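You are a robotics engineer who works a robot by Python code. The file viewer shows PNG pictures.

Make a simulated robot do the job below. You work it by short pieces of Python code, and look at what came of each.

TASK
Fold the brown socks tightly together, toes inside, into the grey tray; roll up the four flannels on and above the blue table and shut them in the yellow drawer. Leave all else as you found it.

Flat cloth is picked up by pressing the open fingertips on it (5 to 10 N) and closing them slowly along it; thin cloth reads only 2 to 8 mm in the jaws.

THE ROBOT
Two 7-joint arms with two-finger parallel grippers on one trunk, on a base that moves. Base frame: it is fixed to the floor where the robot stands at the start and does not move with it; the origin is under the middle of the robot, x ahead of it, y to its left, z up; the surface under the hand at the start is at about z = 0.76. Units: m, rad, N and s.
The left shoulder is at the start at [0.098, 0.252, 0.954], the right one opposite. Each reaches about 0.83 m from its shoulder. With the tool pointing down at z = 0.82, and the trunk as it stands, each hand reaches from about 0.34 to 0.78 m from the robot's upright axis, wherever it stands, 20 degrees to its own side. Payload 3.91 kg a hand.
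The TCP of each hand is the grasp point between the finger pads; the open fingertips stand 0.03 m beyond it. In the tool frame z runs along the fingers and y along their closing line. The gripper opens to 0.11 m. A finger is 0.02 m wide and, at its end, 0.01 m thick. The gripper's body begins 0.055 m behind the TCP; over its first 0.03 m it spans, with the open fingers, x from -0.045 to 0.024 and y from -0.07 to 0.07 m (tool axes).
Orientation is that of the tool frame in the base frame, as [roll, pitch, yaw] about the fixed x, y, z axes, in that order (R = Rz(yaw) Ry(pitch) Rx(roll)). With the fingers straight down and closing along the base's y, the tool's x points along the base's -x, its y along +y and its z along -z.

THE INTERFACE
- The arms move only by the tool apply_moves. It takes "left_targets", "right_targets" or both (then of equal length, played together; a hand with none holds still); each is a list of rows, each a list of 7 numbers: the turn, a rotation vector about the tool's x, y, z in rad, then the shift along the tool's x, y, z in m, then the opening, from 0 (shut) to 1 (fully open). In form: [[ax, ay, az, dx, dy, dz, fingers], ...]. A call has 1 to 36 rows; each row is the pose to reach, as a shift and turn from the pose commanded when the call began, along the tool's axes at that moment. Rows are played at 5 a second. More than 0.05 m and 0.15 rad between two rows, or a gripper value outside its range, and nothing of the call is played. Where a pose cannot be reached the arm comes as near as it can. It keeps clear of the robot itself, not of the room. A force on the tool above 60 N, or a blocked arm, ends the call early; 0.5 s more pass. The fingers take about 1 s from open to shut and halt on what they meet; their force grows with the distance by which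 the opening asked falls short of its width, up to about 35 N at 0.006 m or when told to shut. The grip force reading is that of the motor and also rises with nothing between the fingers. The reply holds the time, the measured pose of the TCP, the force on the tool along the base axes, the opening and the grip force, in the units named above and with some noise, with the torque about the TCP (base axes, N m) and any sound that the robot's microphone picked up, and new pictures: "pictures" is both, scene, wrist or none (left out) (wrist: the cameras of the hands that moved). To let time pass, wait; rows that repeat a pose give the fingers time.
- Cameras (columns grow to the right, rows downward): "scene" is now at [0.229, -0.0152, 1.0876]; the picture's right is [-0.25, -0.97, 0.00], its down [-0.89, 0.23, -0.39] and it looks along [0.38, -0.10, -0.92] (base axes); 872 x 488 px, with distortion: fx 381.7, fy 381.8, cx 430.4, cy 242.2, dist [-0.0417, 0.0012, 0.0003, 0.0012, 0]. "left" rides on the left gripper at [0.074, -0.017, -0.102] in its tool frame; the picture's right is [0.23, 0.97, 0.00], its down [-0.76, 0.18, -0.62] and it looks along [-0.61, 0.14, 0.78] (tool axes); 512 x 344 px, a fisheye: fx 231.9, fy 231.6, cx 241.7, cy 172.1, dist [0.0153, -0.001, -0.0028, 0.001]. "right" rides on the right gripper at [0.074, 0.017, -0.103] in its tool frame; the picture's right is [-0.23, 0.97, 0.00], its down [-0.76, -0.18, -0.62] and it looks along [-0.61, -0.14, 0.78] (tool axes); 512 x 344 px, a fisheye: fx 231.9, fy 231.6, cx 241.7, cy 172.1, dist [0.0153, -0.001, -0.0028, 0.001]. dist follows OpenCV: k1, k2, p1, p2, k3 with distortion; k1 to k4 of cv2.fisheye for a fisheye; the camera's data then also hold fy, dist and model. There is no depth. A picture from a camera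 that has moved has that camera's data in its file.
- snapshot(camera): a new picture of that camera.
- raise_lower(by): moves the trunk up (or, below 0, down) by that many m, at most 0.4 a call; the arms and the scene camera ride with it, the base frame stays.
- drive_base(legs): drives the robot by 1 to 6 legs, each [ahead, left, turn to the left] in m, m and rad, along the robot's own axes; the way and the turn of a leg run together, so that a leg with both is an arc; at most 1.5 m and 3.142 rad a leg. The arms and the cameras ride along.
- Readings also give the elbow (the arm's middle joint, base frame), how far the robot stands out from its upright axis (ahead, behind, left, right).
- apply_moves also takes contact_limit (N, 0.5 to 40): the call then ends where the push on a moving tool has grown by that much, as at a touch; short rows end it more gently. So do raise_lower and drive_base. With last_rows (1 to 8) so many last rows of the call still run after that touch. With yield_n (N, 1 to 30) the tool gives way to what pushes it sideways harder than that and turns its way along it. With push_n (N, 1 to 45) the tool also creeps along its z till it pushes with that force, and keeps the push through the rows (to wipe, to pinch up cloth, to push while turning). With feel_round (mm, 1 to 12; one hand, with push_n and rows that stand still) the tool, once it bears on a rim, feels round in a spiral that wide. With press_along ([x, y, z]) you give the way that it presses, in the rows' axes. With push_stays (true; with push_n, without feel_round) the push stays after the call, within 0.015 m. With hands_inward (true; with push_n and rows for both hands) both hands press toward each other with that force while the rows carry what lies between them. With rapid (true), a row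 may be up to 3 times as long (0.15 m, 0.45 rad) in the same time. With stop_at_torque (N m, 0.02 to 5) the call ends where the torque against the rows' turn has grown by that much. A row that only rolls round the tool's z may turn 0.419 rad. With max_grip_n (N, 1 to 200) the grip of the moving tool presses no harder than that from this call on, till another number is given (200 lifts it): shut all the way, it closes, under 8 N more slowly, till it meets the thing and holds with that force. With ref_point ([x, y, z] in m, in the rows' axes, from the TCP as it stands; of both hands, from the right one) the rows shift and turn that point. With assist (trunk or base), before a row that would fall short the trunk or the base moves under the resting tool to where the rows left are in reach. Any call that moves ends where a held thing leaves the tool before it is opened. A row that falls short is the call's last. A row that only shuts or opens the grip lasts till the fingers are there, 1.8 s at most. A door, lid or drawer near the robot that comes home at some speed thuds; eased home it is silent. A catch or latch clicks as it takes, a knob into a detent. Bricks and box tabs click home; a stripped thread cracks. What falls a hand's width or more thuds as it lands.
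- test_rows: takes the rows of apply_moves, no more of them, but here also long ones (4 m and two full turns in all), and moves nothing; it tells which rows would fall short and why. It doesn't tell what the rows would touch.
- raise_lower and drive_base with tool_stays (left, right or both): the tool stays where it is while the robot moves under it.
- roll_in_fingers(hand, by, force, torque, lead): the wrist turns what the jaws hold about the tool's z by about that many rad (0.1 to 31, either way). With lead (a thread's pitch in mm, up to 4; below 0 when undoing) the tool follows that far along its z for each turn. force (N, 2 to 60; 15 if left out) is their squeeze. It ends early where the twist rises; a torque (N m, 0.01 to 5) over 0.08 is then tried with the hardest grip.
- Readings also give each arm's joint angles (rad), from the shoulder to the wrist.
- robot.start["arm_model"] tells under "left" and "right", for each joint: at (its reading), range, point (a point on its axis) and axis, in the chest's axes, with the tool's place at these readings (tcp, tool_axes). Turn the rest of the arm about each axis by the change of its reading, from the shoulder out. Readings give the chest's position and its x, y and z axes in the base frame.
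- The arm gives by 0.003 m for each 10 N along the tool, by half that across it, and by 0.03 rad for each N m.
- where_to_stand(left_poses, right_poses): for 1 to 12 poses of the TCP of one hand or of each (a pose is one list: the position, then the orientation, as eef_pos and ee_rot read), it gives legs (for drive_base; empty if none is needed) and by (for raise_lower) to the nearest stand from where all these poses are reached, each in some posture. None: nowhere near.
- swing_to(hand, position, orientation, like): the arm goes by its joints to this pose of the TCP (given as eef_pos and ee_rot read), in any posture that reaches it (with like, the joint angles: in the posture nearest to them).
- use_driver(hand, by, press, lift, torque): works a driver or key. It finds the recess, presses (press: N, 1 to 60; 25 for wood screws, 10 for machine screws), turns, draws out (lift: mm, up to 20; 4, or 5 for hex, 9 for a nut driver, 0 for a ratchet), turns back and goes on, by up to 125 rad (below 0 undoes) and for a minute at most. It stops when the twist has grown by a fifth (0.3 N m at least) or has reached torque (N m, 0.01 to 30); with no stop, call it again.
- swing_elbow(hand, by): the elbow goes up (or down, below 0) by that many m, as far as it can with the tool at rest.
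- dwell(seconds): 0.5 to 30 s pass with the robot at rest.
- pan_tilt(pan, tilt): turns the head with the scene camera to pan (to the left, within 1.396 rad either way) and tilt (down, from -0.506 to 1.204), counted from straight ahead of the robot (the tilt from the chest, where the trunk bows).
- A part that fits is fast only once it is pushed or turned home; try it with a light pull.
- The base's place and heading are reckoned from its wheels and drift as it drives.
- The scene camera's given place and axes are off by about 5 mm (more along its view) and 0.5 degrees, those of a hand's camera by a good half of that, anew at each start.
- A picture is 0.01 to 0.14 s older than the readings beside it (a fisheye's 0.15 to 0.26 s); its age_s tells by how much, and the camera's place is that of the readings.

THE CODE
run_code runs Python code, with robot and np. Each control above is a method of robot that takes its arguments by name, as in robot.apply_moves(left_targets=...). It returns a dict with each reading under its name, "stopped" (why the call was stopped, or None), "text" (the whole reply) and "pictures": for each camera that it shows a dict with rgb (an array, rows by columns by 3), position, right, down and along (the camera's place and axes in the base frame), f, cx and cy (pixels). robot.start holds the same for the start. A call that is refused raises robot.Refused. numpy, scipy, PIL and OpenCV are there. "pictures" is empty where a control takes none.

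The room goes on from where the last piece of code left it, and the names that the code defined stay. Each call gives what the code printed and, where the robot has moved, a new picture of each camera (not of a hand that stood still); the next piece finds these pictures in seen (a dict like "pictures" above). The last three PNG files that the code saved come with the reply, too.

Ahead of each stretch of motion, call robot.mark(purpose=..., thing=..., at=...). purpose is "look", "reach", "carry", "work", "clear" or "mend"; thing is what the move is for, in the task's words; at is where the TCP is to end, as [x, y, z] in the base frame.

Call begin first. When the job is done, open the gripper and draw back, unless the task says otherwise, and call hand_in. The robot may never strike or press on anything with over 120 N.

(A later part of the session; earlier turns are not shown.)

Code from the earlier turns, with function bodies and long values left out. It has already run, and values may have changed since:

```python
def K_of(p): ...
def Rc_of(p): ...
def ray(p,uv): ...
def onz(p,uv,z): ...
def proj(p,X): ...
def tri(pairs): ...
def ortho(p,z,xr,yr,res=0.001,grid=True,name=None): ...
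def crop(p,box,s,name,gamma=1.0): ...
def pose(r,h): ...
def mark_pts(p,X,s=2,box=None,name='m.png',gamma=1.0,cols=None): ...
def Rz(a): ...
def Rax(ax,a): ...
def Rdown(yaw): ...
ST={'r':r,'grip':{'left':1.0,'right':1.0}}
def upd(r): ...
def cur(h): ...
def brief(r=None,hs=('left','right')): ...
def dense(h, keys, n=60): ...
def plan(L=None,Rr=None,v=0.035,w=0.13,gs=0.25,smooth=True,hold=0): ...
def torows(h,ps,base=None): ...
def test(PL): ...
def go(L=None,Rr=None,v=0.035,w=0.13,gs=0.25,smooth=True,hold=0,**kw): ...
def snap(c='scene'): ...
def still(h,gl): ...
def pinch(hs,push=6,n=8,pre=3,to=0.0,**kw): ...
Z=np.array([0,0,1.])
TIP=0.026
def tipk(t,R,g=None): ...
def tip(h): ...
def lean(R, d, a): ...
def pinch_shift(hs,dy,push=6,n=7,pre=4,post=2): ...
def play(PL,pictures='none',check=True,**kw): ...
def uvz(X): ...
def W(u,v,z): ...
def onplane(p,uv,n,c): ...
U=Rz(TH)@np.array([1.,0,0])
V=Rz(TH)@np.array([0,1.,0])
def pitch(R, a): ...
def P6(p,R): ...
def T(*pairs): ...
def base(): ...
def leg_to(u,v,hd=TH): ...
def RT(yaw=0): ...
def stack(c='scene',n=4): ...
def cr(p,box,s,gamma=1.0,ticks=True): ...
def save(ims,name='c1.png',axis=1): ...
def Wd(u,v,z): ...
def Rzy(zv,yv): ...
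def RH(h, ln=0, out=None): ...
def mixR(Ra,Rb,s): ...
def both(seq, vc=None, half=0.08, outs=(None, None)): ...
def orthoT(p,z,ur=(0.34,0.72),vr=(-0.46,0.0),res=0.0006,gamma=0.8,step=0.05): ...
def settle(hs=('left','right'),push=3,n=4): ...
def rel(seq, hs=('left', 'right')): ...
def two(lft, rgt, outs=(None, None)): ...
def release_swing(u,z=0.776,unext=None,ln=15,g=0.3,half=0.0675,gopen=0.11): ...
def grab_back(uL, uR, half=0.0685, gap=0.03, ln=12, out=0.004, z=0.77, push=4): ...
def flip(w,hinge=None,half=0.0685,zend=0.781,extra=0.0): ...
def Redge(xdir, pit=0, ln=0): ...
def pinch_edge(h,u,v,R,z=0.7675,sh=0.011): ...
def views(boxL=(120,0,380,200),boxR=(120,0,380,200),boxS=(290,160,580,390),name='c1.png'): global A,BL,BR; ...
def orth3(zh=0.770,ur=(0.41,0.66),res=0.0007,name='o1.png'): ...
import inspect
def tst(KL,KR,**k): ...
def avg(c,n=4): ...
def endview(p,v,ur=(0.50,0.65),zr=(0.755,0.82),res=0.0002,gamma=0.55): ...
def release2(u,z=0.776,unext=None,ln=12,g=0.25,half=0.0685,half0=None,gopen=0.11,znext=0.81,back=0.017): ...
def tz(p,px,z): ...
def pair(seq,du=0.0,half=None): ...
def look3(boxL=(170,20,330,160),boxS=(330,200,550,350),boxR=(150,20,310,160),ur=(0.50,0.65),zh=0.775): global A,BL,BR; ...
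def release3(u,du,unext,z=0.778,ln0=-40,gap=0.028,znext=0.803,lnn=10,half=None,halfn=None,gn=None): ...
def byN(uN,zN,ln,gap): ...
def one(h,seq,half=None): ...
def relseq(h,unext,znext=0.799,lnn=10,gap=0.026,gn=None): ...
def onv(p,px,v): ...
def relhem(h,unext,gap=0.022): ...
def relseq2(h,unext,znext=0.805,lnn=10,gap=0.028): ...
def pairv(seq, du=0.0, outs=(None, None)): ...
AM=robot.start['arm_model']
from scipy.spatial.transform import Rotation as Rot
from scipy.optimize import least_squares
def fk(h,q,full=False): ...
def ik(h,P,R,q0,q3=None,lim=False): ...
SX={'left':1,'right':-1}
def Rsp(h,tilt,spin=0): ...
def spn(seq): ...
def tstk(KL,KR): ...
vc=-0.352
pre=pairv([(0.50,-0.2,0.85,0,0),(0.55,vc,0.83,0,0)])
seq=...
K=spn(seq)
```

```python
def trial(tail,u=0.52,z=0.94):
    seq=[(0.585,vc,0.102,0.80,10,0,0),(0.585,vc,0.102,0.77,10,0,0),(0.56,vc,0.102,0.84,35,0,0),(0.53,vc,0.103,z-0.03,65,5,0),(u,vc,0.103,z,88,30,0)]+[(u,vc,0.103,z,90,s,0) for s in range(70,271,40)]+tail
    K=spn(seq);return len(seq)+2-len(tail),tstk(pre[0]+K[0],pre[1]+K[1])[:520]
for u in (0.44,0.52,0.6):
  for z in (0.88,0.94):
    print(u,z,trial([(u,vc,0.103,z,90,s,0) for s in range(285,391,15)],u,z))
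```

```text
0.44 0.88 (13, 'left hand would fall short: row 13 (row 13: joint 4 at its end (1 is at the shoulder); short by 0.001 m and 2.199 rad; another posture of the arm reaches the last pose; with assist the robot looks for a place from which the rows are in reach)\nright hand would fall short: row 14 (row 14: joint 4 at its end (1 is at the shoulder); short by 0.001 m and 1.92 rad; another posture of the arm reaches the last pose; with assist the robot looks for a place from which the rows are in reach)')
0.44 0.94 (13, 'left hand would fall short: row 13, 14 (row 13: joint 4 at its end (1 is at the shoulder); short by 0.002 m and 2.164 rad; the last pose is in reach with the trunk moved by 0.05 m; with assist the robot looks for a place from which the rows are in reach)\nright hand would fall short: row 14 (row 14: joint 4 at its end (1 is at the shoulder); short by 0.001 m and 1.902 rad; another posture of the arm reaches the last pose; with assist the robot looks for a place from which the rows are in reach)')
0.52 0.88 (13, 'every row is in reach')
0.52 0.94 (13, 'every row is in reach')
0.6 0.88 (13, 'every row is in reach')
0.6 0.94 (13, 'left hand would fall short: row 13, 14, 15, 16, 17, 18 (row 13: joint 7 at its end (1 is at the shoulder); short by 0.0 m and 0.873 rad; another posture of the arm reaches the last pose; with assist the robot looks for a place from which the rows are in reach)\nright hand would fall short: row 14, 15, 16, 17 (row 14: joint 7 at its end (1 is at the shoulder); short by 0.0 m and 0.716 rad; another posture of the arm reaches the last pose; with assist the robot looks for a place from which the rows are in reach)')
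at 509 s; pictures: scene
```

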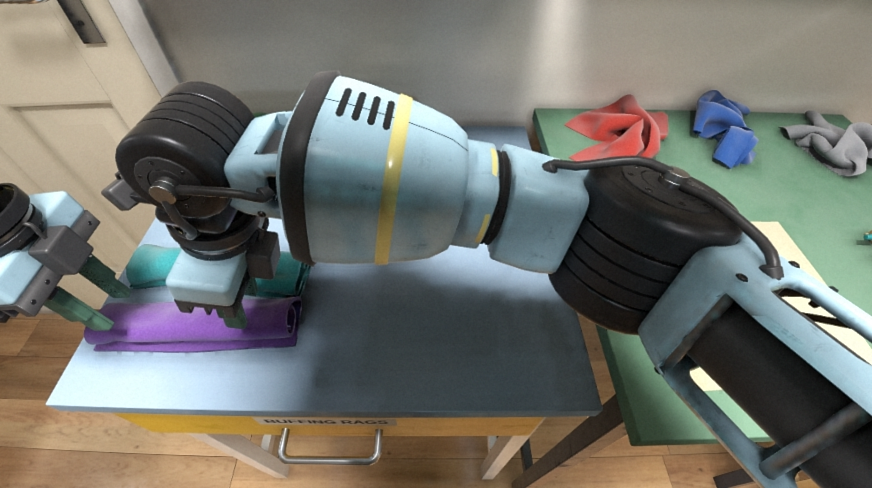

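```python
def unwrap_rows(rows):
    prev=np.zeros(3);out=[]
    for r_ in rows:
        v=np.array(r_[:3]);n=np.linalg.norm(v)
        if n>1e-6:
            c=[v/n*(n+2*np.pi*k) for k in(-2,-1,0,1)];v=min(c,key=lambda x:np.linalg.norm(x-prev))
        prev=v;out.append([*map(float,v),*r_[3:]])
    return out
def tstk(KL,KR):
    a={}
    for h,K in(('left',KL),('right',KR)):
        if K is not None: a[h+'_targets']=unwrap_rows(torows(h,[(k[0],k[1],k[2]) for k in K]))
    return robot.test_rows(**a)['text'][:900]
def trial(tail,u=0.52,z=0.94,tl=80):
    seq=[(0.585,vc,0.102,0.80,10,0,0),(0.585,vc,0.102,0.77,10,0,0),(0.56,vc,0.102,0.84,35,0,0),(0.53,vc,0.103,z-0.03,60,10,0),(u,vc,0.103,z,tl,40,0)]+[(u,vc,0.103,z,tl,s,0) for s in range(60,281,20)]+tail
    K=spn(seq);return len(seq)+2-len(tail),tstk(pre[0]+K[0],pre[1]+K[1])[:560]
for u in (0.46,0.52):
  for tl in (75,85):
    print(u,tl,trial([(u,vc,0.103,0.94,tl,s,0) for s in range(300,391,10)],u,0.94,tl))
```

```text
0.46 75 (19, 'left hand would fall short: row 26, 27, 28, 29 (row 26: joint 5, 7 at its end (1 is at the shoulder); short by 0.002 m and 0.332 rad; the last pose is in reach with the trunk moved by 0.05 m; with assist the robot looks for a place from which the rows are in reach)')
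0.46 85 (19, 'left hand would fall short: row 26, 27, 28, 29 (row 26: joint 5, 7 at its end (1 is at the shoulder); short by 0.002 m and 0.209 rad; the last pose is in reach with the trunk moved by 0.05 m; with assist the robot looks for a place from which the rows are in reach)')
0.52 75 (19, 'left hand would fall short: row 26, 27, 28, 29 (row 26: joint 5, 7 at its end (1 is at the shoulder); short by 0.002 m and 0.332 rad; the last pose is in reach with the trunk moved by 0.05 m; with assist the robot looks for a place from which the rows are in reach)')
0.52 85 (19, 'left hand would fall short: row 26, 27, 28, 29 (row 26: joint 5, 7 at its end (1 is at the shoulder); short by 0.002 m and 0.227 rad; another posture of the arm reaches the last pose; with assist the robot looks for a place from which the rows are in reach)')
at 509 s; pictures: scene
```

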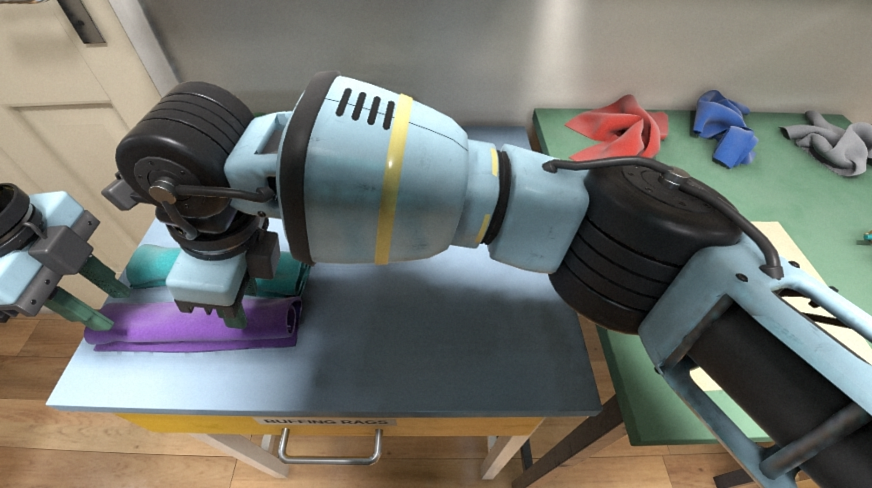

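```python
for v2 in (-0.06,-0.2,-0.28):
  for sp in (315,330):
    tail=[(0.52,vc,0.103,0.94,80,300,0),(0.52,vc,0.103,0.93,78,320,0),(0.52,(2*vc+v2)/3,0.103,0.91,75,335,0),(0.52,(vc+2*v2)/3,0.103,0.88,70,335,0),(0.51,v2,0.103,0.84,62,(335+sp)/2,0),(0.47,v2,0.103,0.81,55,sp,0),(0.44,v2,0.103,0.785,50,sp,0),(0.44,v2,0.135,0.81,50,sp,0)]
    print(v2,sp,trial(tail))
```

```text
-0.06 315 (19, 'every row is in reach')
-0.06 330 (19, 'every row is in reach')
-0.2 315 (19, 'every row is in reach')
-0.2 330 (19, 'every row is in reach')
-0.28 315 (19, 'every row is in reach')
-0.28 330 (19, 'every row is in reach')
at 509 s; pictures: scene
```

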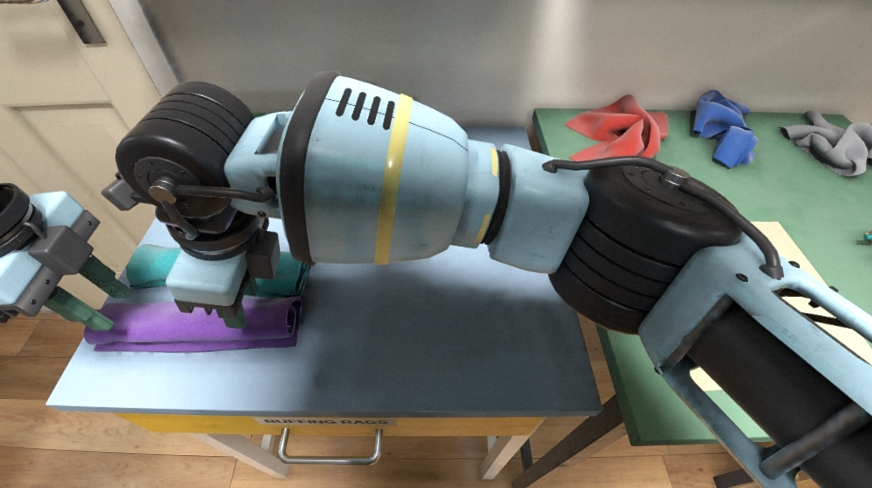

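```python
print(SX,TIP)
A=avg('scene',3);BL=avg('left',2);BR=avg('right',2)
save([A['rgb']],'a.png');save([BL['rgb'],BR['rgb']],'b.png')
save([orthoT(A,0.77,ur=(0.30,0.92),vr=(-0.6,0.14),res=0.0008,gamma=0.7)],'o.png')
brief()
```

```text
{'left': 1, 'right': -1} 0.026
t 508.6 stopped None
  left [0.429, 0.1367, 0.8506] [3.14, 0.107, 1.868] F [0.0, 0.3, 0.2] gap 0.0302 gF 0.0 q [2.309, 1.333, -1.765, 2.091, 1.66, -1.443, -0.822]
  right [0.4764, -0.0091, 0.8501] [-3.135, -0.23, 1.866] F [-0.2, 0.2, 0.1] gap 0.0308 gF 0.0 q [1.962, -0.258, -1.389, 1.297, -1.794, 1.51, -0.052]
  >> left joints allow a turn about the tool's z of: [2.094, -3.84]
  >> right joints allow a turn about the tool's z of: [2.967, -2.967]
at 509 s; pictures: a.png, b.png, o.png
```

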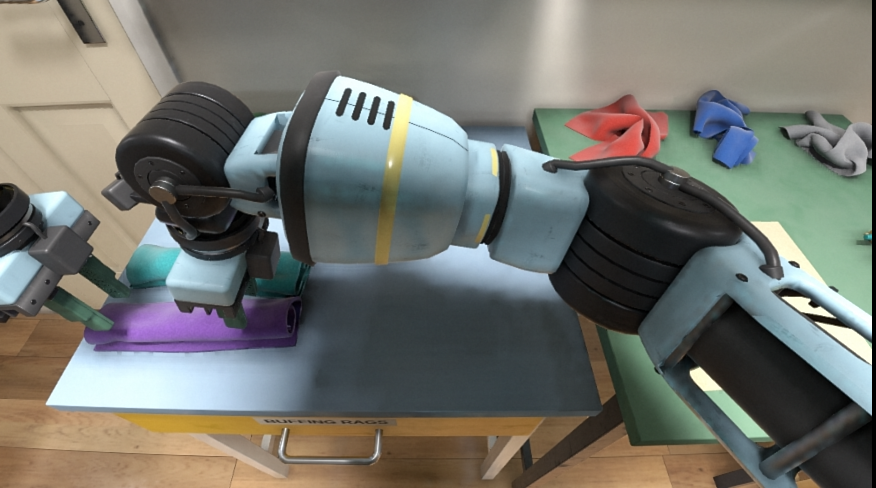

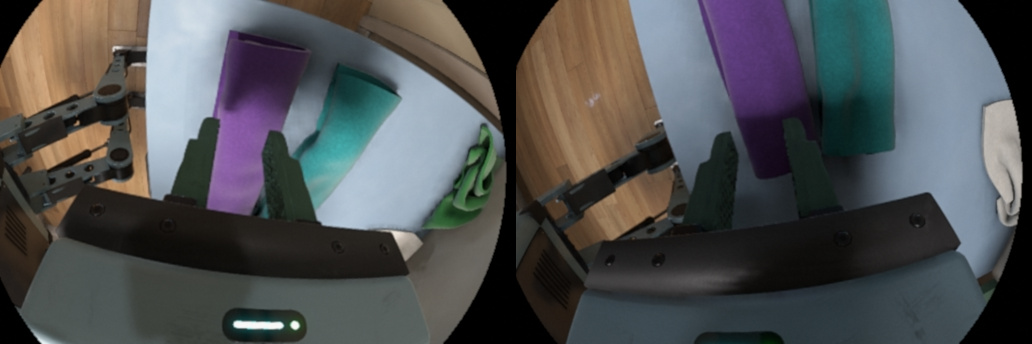

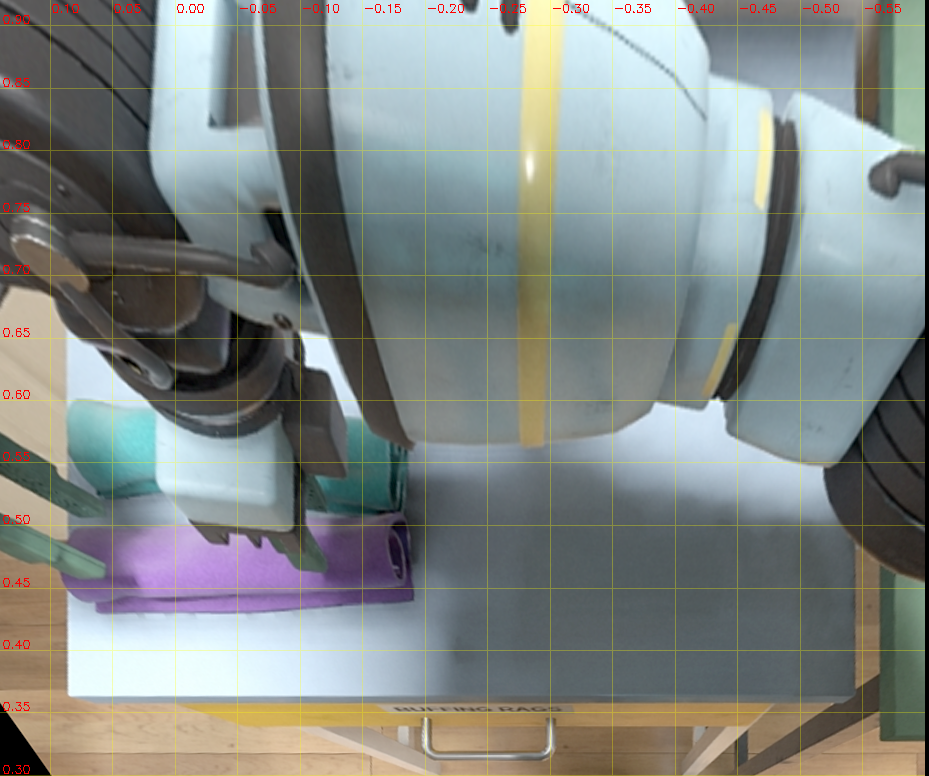

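```python
A=avg('scene',4);BL=avg('left',4);BR=avg('right',4)
save([cr(BL,(180,10,340,220),4,0.55),cr(BR,(150,0,330,210),4,0.5)],'c1.png')
save([cr(A,(60,230,330,370),4,0.7)],'a.png')
vr=(-0.22,0.09);ur=(0.38,0.60)
save([orthoT(BL,0.766,ur,vr,0.0006,0.55,0.02),orthoT(A,0.772,ur,vr,0.0006,0.7,0.02),orthoT(BR,0.766,ur,vr,0.0006,0.5,0.02)],'o1.png')
print(uvz(tip('left')),uvz(tip('right')),uvz(BL['position']),uvz(BR['position']))
```

```text
[0.4503 0.0025 0.8247] [ 0.4528 -0.1421  0.8248] [0.433  0.0899 0.9455] [ 0.4706 -0.0997  0.9672]
at 509 s; pictures: c1.png, a.png, o1.png
```

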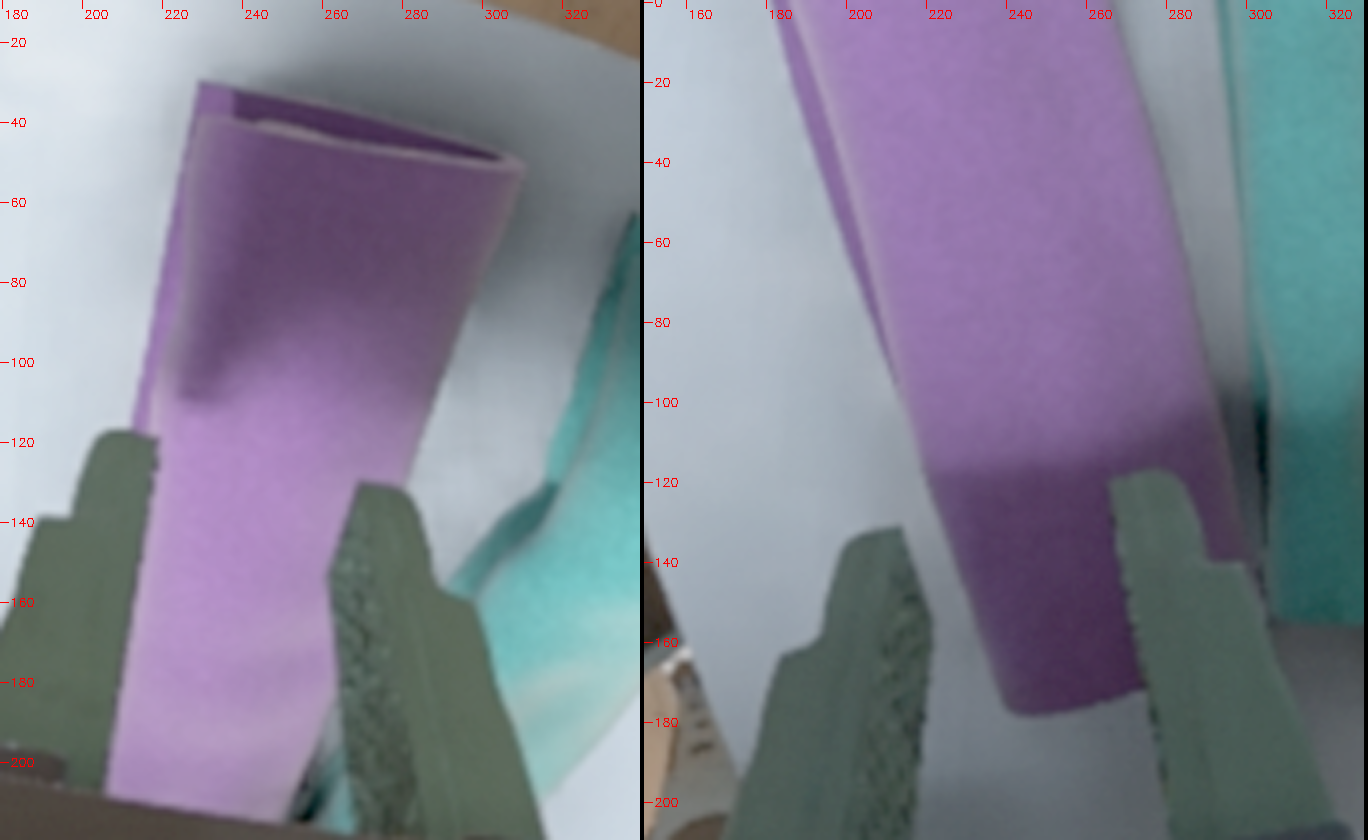

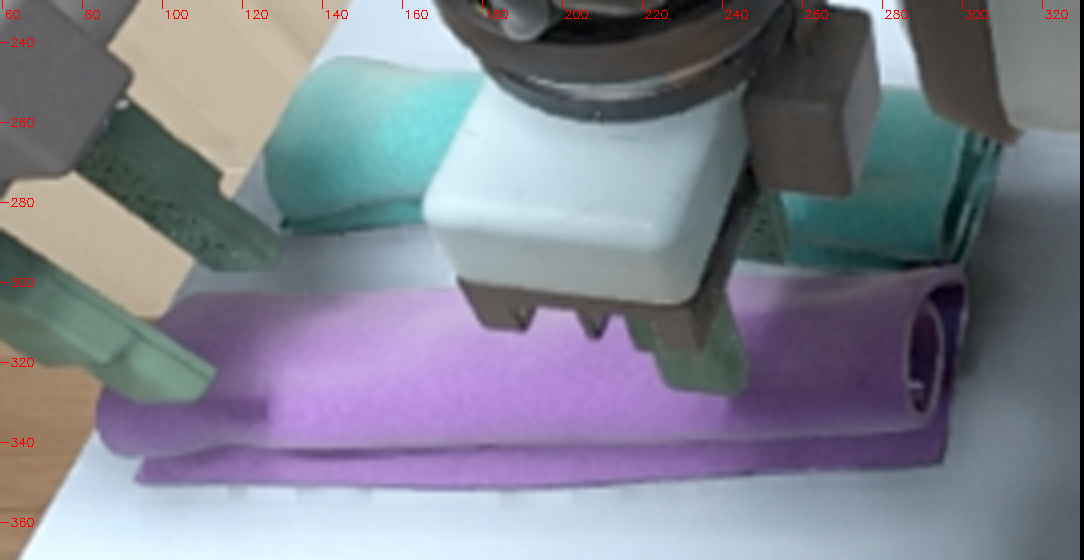

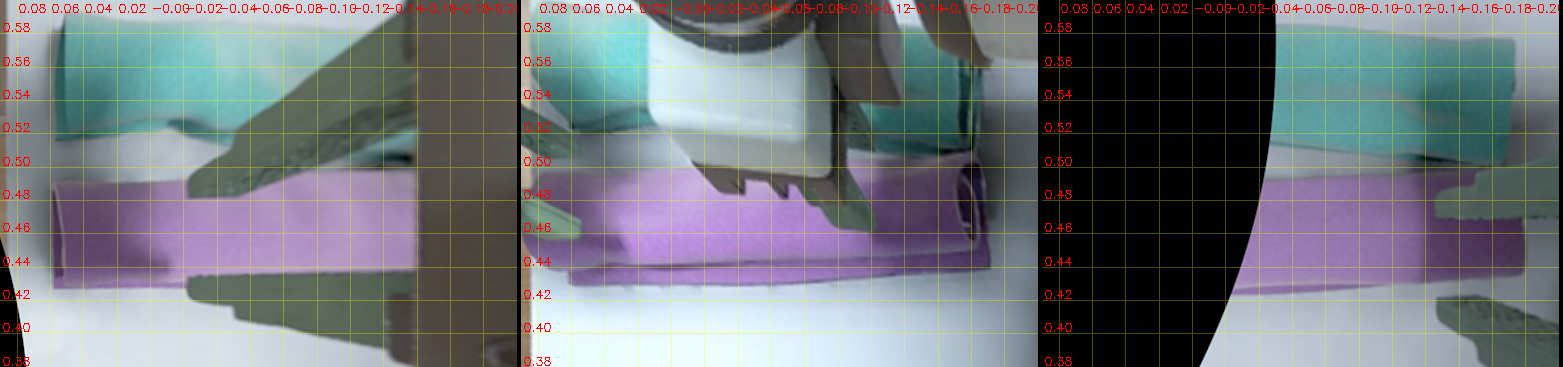

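```python
CUR='teal flannel'
KL,KR=two([(0.552,0.010,0.812,3,0.70)],[(0.545,-0.124,0.812,3,0.70)])
print(tst(KL,KR))
robot.mark(purpose="reach",thing="teal flannel",at=list(W(0.548,-0.057,0.794)))
go(KL,KR,v=0.03)
brief()
A=avg('scene',3);BL=avg('left',4);BR=avg('right',4)
save([cr(BL,(150,0,360,220),3.3,0.55),cr(BR,(130,0,340,220),3.3,0.5)],'c1.png')
save([cr(A,(100,200,370,370),4,0.7)],'a.png')
vr=(-0.22,0.09);ur=(0.44,0.64)
save([orthoT(BL,0.770,ur,vr,0.0006,0.55,0.02),orthoT(A,0.776,ur,vr,0.0006,0.7,0.02),orthoT(BR,0.770,ur,vr,0.0006,0.5,0.02)],'o1.png')
```

```text
(4, "right hand would fall short: row 2, 3, 4 (row 2: the arm would meet the robot's body; short by 0.023 m and 0.017 rad; no clear posture reaches the last pose from here; it does with the base 0.071 m ahead and 0.071 to the left; it does with the tool turned by [0.227, -0.122, -0.052] rad about the base axes; with assist the robot looks for a place from which the rows are in reach)")
Traceback (most recent call last):
  File "code165", line 5, in <module>
    go(KL,KR,v=0.03)
    ~~^^^^^^^^^^^^^^
  File "code5", line 65, in go
    return play(plan(L,Rr,v,w,gs,smooth,hold),**kw)
  File "code26", line 7, in play
    if not t['text'].startswith('every row is in reach'): raise RuntimeError('not played (%d rows): '%n+t['text'])
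                                                          ^^^^^^^^^^^^^^^^^^^^^^^^^^^^^^^^^^^^^^^^^^^^^^^^^^^^^^^^
RuntimeError: not played (5 rows): right hand would fall short: row 2, 3, 4, 5 (row 2: the arm would meet the robot's body; short by 0.011 m and 0.0 rad; no clear posture reaches the last pose from here; it does with the base 0.071 m ahead and 0.071 to the left; it does with the tool turned by [0.227, -0.122, -0.052] rad about the base axes; with assist the robot looks for a place from which the rows are in reach)
at 509 s; pictures: scene
```

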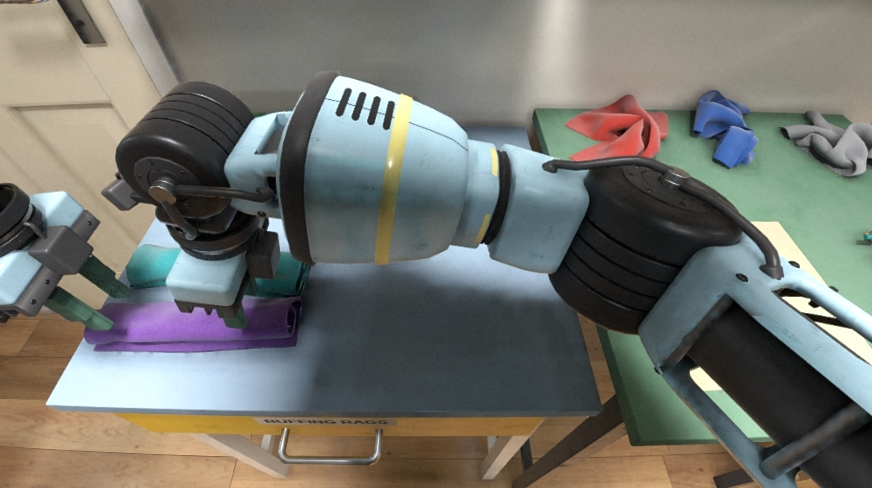

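```python
for out in (18,24,30):
  for vr_ in (-0.124,-0.135):
    KL,KR=two([(0.552,0.010,0.812,3,0.70),(0.552,0.010,0.767,3,0.70),(0.574,0.010,0.767,3,0.22),(0.574,0.0,0.84,0,0.22)],[(0.545,vr_,0.812,3,0.70),(0.545,vr_,0.767,3,0.70),(0.567,vr_,0.767,3,0.22),(0.567,vr_-0.01,0.84,0,0.22)],outs=(6,out))
    print(out,vr_,tst(KL,KR)[1][:200])
```

```text
18 -0.124 right hand would fall short: row 2, 3, 4, 5, 6, 7, 8, 9, 10 (row 2: the arm would meet the robot's body; short by 0.01 m and 0.0 rad; no clear posture reaches the last pose from here; it does with the
18 -0.135 right hand would fall short: row 3, 4, 5, 6, 7, 8, 9, 10 (row 3: the arm would meet the robot's body; short by 0.024 m and 0.017 rad; no clear posture reaches the last pose from here; it does with the
24 -0.124 right hand would fall short: row 3, 4, 5, 6, 7, 8, 9, 10 (row 3: the arm would meet the robot's body; short by 0.01 m and 0.017 rad; no clear posture reaches the last pose from here; it does with the 
24 -0.135 right hand would fall short: row 7 (row 7: the arm would meet the robot's body; short by 0.006 m and 0.0 rad; another posture of the arm reaches the last pose; with assist the robot looks for a place 
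30 -0.124 every row is in reach
30 -0.135 every row is in reach
at 509 s; pictures: scene
```

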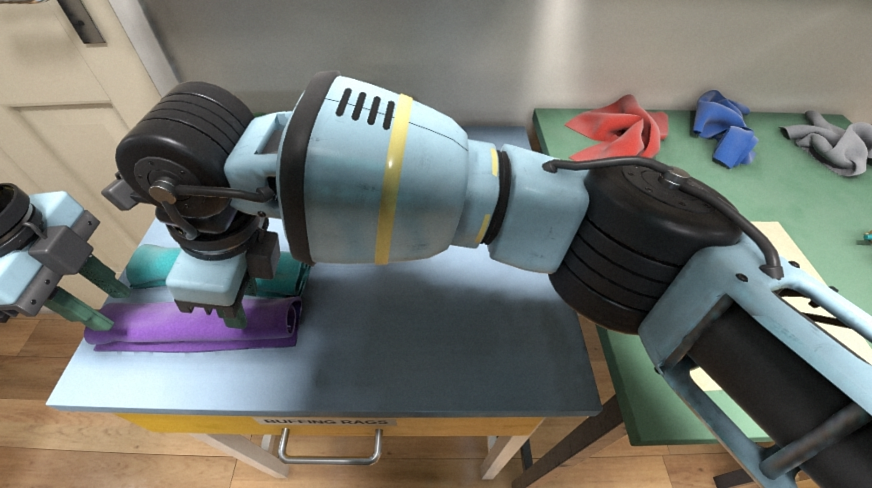

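```python
KL,KR=two([(0.552,0.010,0.808,3,0.70)],[(0.545,-0.128,0.808,3,0.70)],outs=(6,30))
robot.mark(purpose="reach",thing="teal flannel",at=list(W(0.548,-0.057,0.794)))
go(KL,KR,v=0.03)
brief()
A=avg('scene',3);BL=avg('left',4);BR=avg('right',4)
save([cr(BL,(150,0,360,220),3.3,0.55),cr(BR,(130,0,340,220),3.3,0.5)],'c1.png')
save([cr(A,(100,200,370,370),4,0.7)],'a.png')
vr=(-0.22,0.09);ur=(0.44,0.64)
save([orthoT(BL,0.770,ur,vr,0.0006,0.55,0.02),orthoT(A,0.776,ur,vr,0.0006,0.7,0.02),orthoT(BR,0.770,ur,vr,0.0006,0.5,0.02)],'o1.png')
```

```text
t 510.1 stopped None
  left [0.5257, 0.1742, 0.8332] [-3.084, 0.1, 1.873] F [0.2, 0.1, 0.0] gap 0.077 gF 0.1 q [2.283, 1.047, -1.806, 1.625, 1.745, -1.438, -1.016]
  right [0.5633, 0.0243, 0.8307] [-3.077, -0.522, 1.836] F [-0.7, 0.3, 0.1] gap 0.077 gF 0.1 q [1.873, -0.223, -1.267, 1.011, -1.742, 1.262, -0.421]
  >> left joints allow a turn about the tool's z of: [1.92, -4.014]
  >> right joints allow a turn about the tool's z of: [3.491, -2.443]
at 510 s; pictures: scene, right, left, c1.png, a.png, o1.png
```

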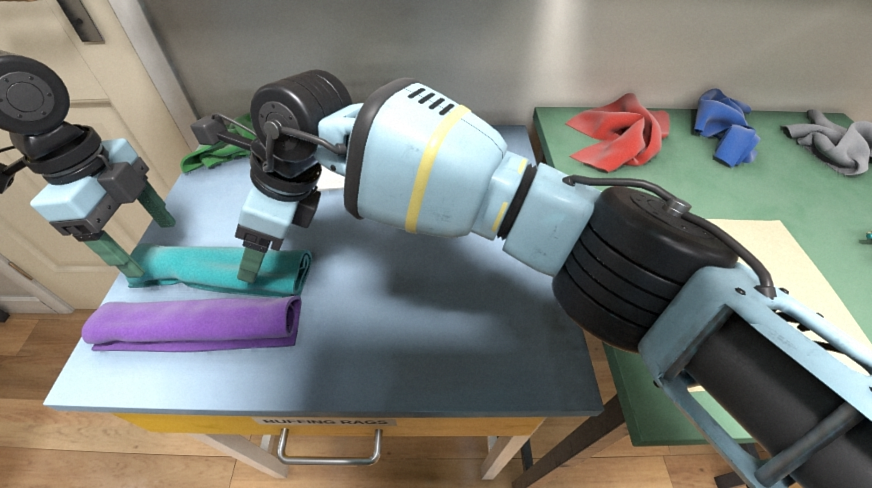

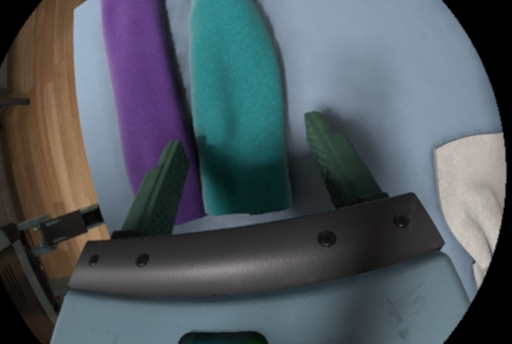

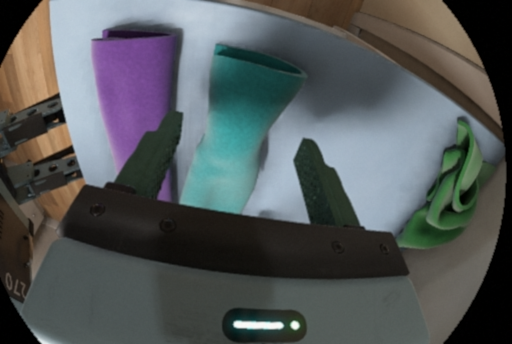

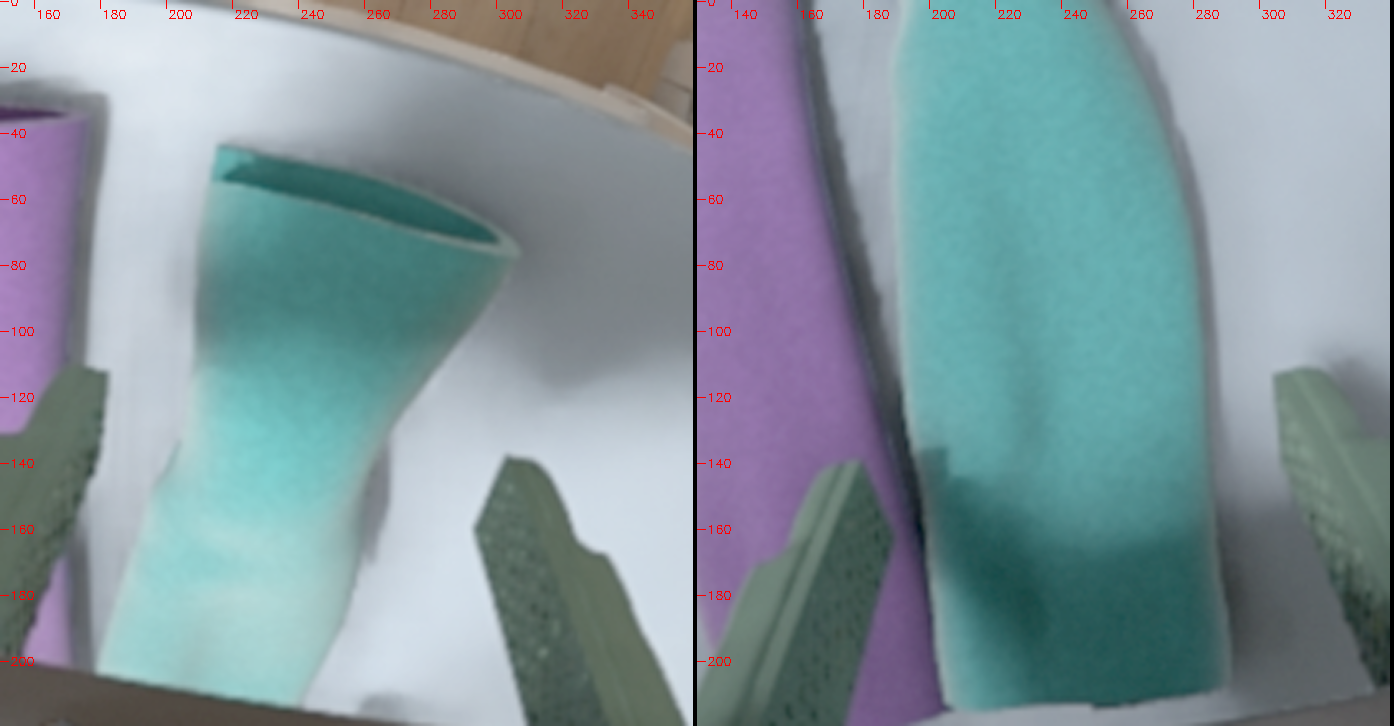

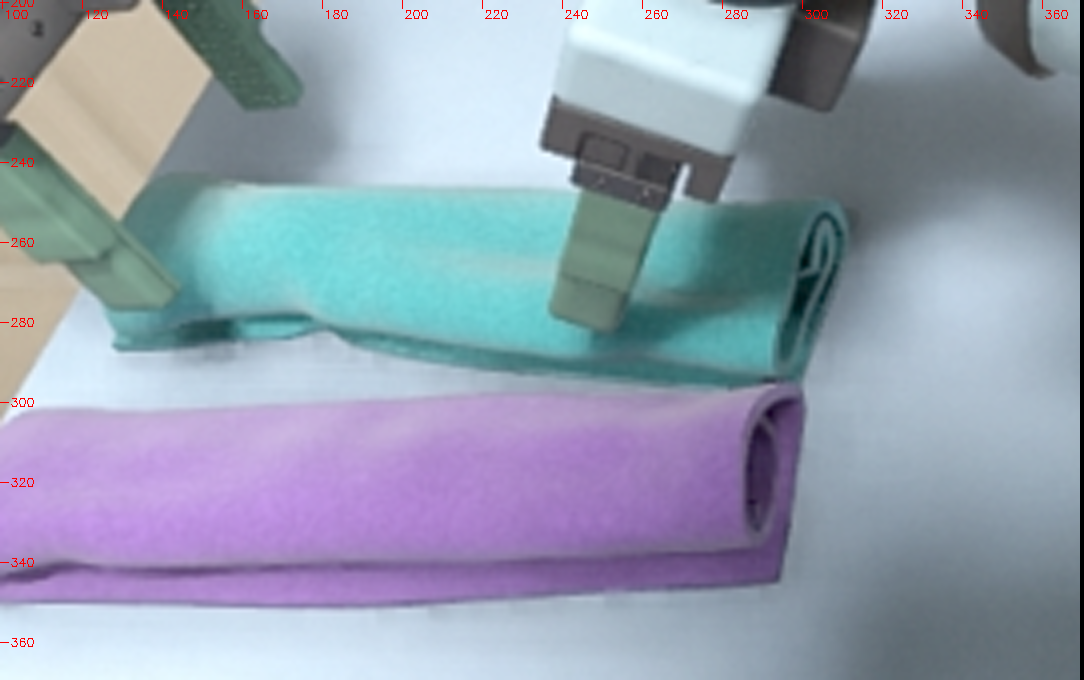

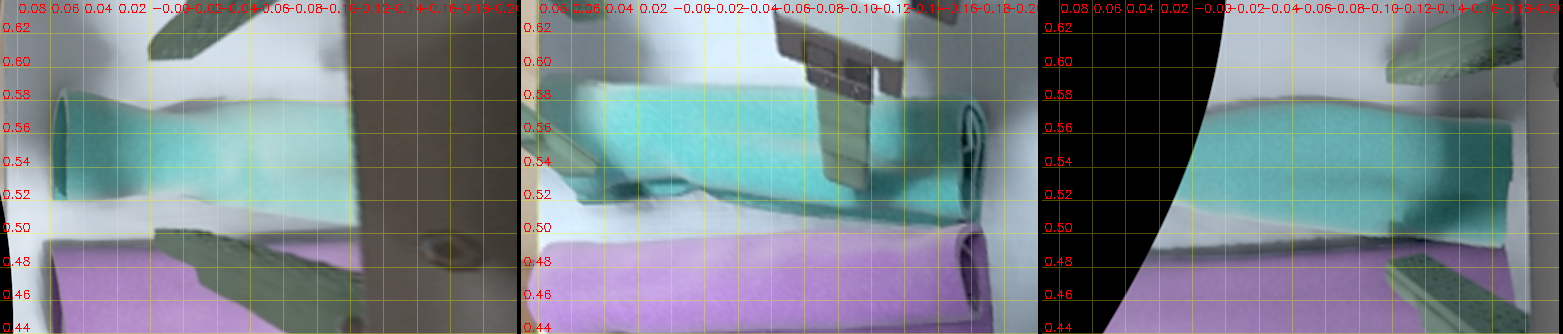

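```python
g0=0.70;g1=0.19
KL,KR=two([(0.551,0.028,0.79,4,g0),(0.551,0.030,0.7685,4,g0)],[(0.539,-0.128,0.79,3,g0),(0.539,-0.128,0.770,3,g0)],outs=(6,30))
robot.mark(purpose="reach",thing="teal flannel",at=list(W(0.545,-0.05,0.794)))
go(KL,KR,v=0.014);brief();print(uvz(tip('left')),uvz(tip('right')))
KL,KR=two([(0.568,0.030,0.7685,3,g1)],[(0.561,-0.128,0.770,3,g1)],outs=(6,30))
go(KL,KR,v=0.014,gs=0.07,hold=1);brief()
A=avg('scene',3);BL=avg('left',3);BR=avg('right',3)
save([cr(BL,(150,0,360,220),3.3,0.55),cr(BR,(130,0,340,220),3.3,0.5)],'c1.png')
save([cr(A,(100,200,370,370),4,0.7)],'a.png')
```

```text
t 511.5 stopped None
  left [0.5185, 0.1922, 0.7947] [-3.077, 0.103, 1.875] F [-0.1, 0.0, 0.1] gap 0.077 gF 0.0 q [2.229, 1.059, -1.852, 1.58, 1.731, -1.363, -1.082]
  right [0.5576, 0.0231, 0.7928] [-3.084, -0.523, 1.84] F [-0.6, 0.4, 3.5] gap 0.077 gF 0.5 q [1.812, -0.216, -1.309, 1.016, -1.777, 1.203, -0.429]
  >> left joints allow a turn about the tool's z of: [1.92, -4.014]
  >> right joints allow a turn about the tool's z of: [3.491, -2.443]
[0.5504 0.0295 0.7689] [ 0.5388 -0.1279  0.7703]
t 513.7 stopped None
  left [0.5352, 0.1984, 0.7944] [-3.082, 0.113, 1.873] F [0.0, -0.4, 0.4] gap 0.0221 gF 6.2 q [2.211, 1.018, -1.833, 1.497, 1.747, -1.363, -1.124]
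  right [0.578, 0.0294, 0.7937] [-3.081, -0.525, 1.84] F [-2.3, 0.4, 4.7] gap 0.0207 gF 4.9 q [1.831, -0.262, -1.285, 0.873, -1.74, 1.204, -0.536]
  >> left joints allow a turn about the tool's z of: [1.745, -4.189]
  >> right joints allow a turn about the tool's z of: [3.491, -2.443]
at 514 s; pictures: scene, right, left, c1.png, a.png
```

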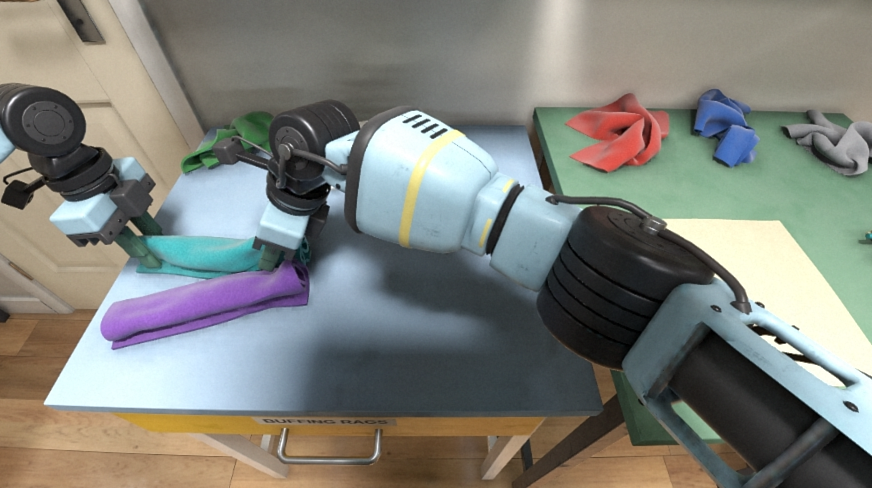

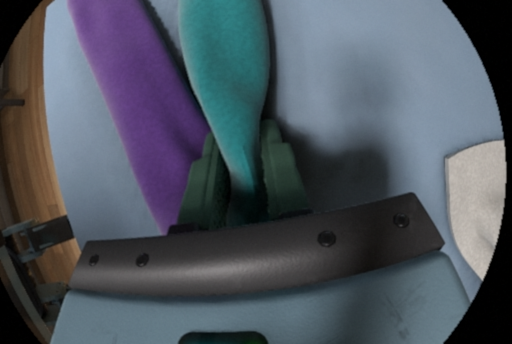

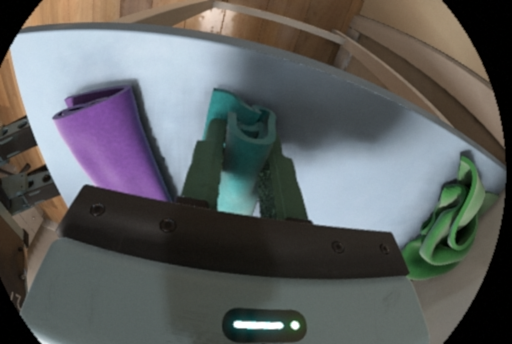

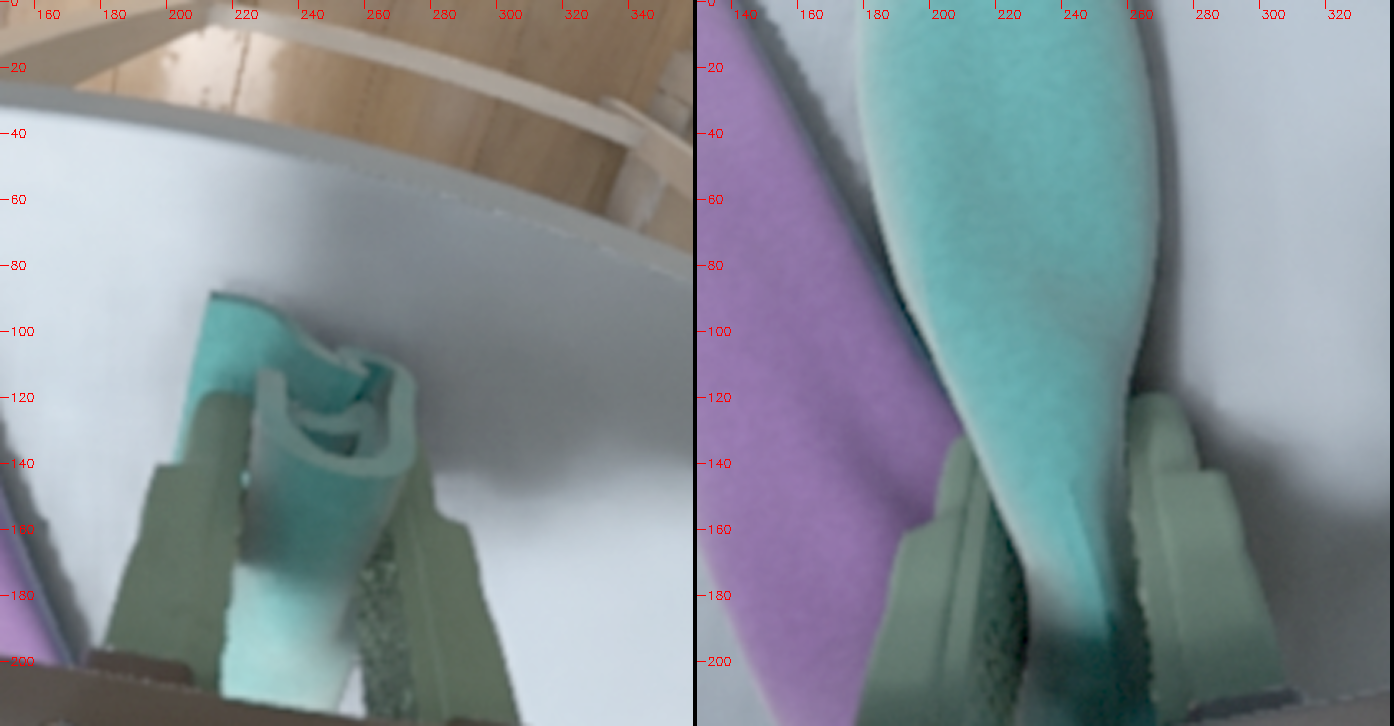

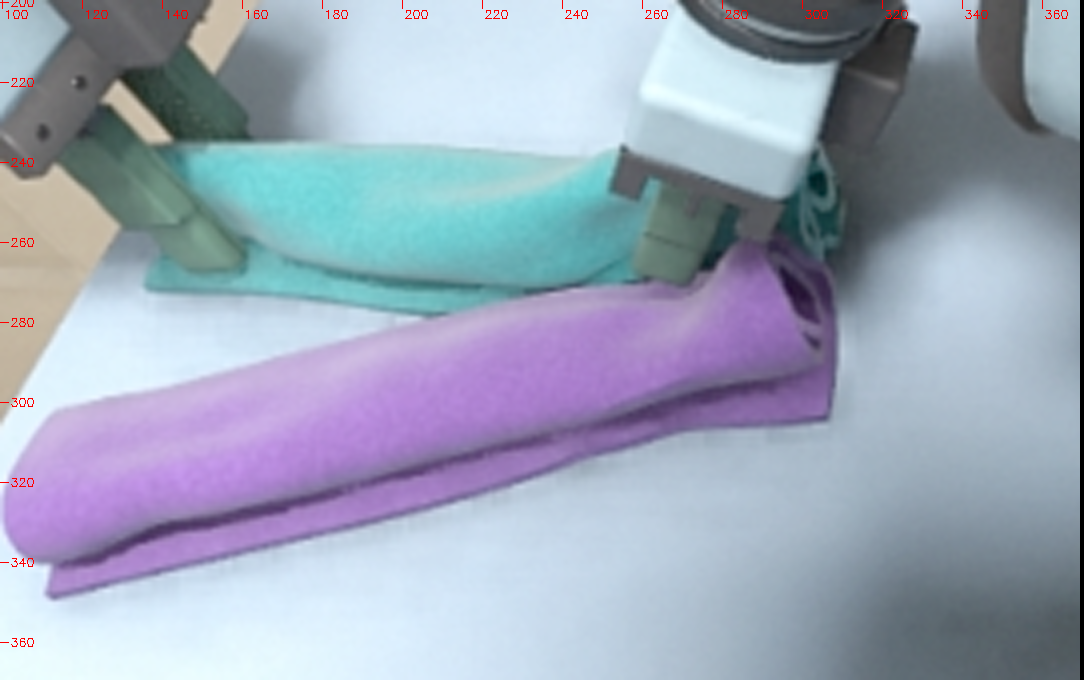

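```python
def twoo(lft,rgt):
    # rows (u,v,z,lean,grip,out)
    return ([tipk(W(*s[:3]),RH('left',s[3],s[5]),s[4]) for s in lft],[tipk(W(*s[:3]),RH('right',s[3],s[5]),s[4]) for s in rgt])
g1=0.19
L=[(0.568,0.028,0.80,2,g1,6),(0.565,-0.02,0.85,-3,g1,6),(0.53,-0.20,0.865,-20,g1,6),(0.51,-0.266,0.855,-28,g1,6)]
R=[(0.562,-0.130,0.80,2,g1,30),(0.560,-0.178,0.85,-3,g1,27),(0.527,-0.358,0.865,-20,g1,16),(0.508,-0.424,0.855,-28,g1,13)]
KL,KR=twoo(L,R);print(tst(KL,KR))
robot.mark(purpose="carry",thing="teal flannel",at=list(W(0.51,-0.345,0.88)))
go(KL,KR,v=0.026);brief()
A=avg('scene',3);BL=avg('left',3);BR=avg('right',3)
save([cr(BL,(130,0,380,240),2.8,0.55),cr(BR,(110,0,360,240),2.8,0.5)],'c1.png')
save([cr(A,(280,180,620,400),3.5,0.7)],'a.png')
```

```text
(12, 'every row is in reach')
t 517.2 stopped None
  left [0.5526, -0.1067, 0.8759] [2.646, 0.085, 1.822] F [0.2, 0.2, -0.4] gap 0.0216 gF 5.0 q [2.361, 0.592, -1.791, 2.22, 1.136, -1.326, 0.119]
  right [0.5996, -0.2658, 0.8759] [2.637, -0.195, 1.972] F [-1.3, 1.0, -0.3] gap 0.0199 gF 1.6 q [1.965, 0.618, -1.382, 2.227, -2.133, 1.494, -0.054]
  >> left joints allow a turn about the tool's z of: [3.316, -3.316]
  >> right joints allow a turn about the tool's z of: [3.491, -3.491]
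at 517 s; pictures: scene, right, left, c1.png, a.png
```

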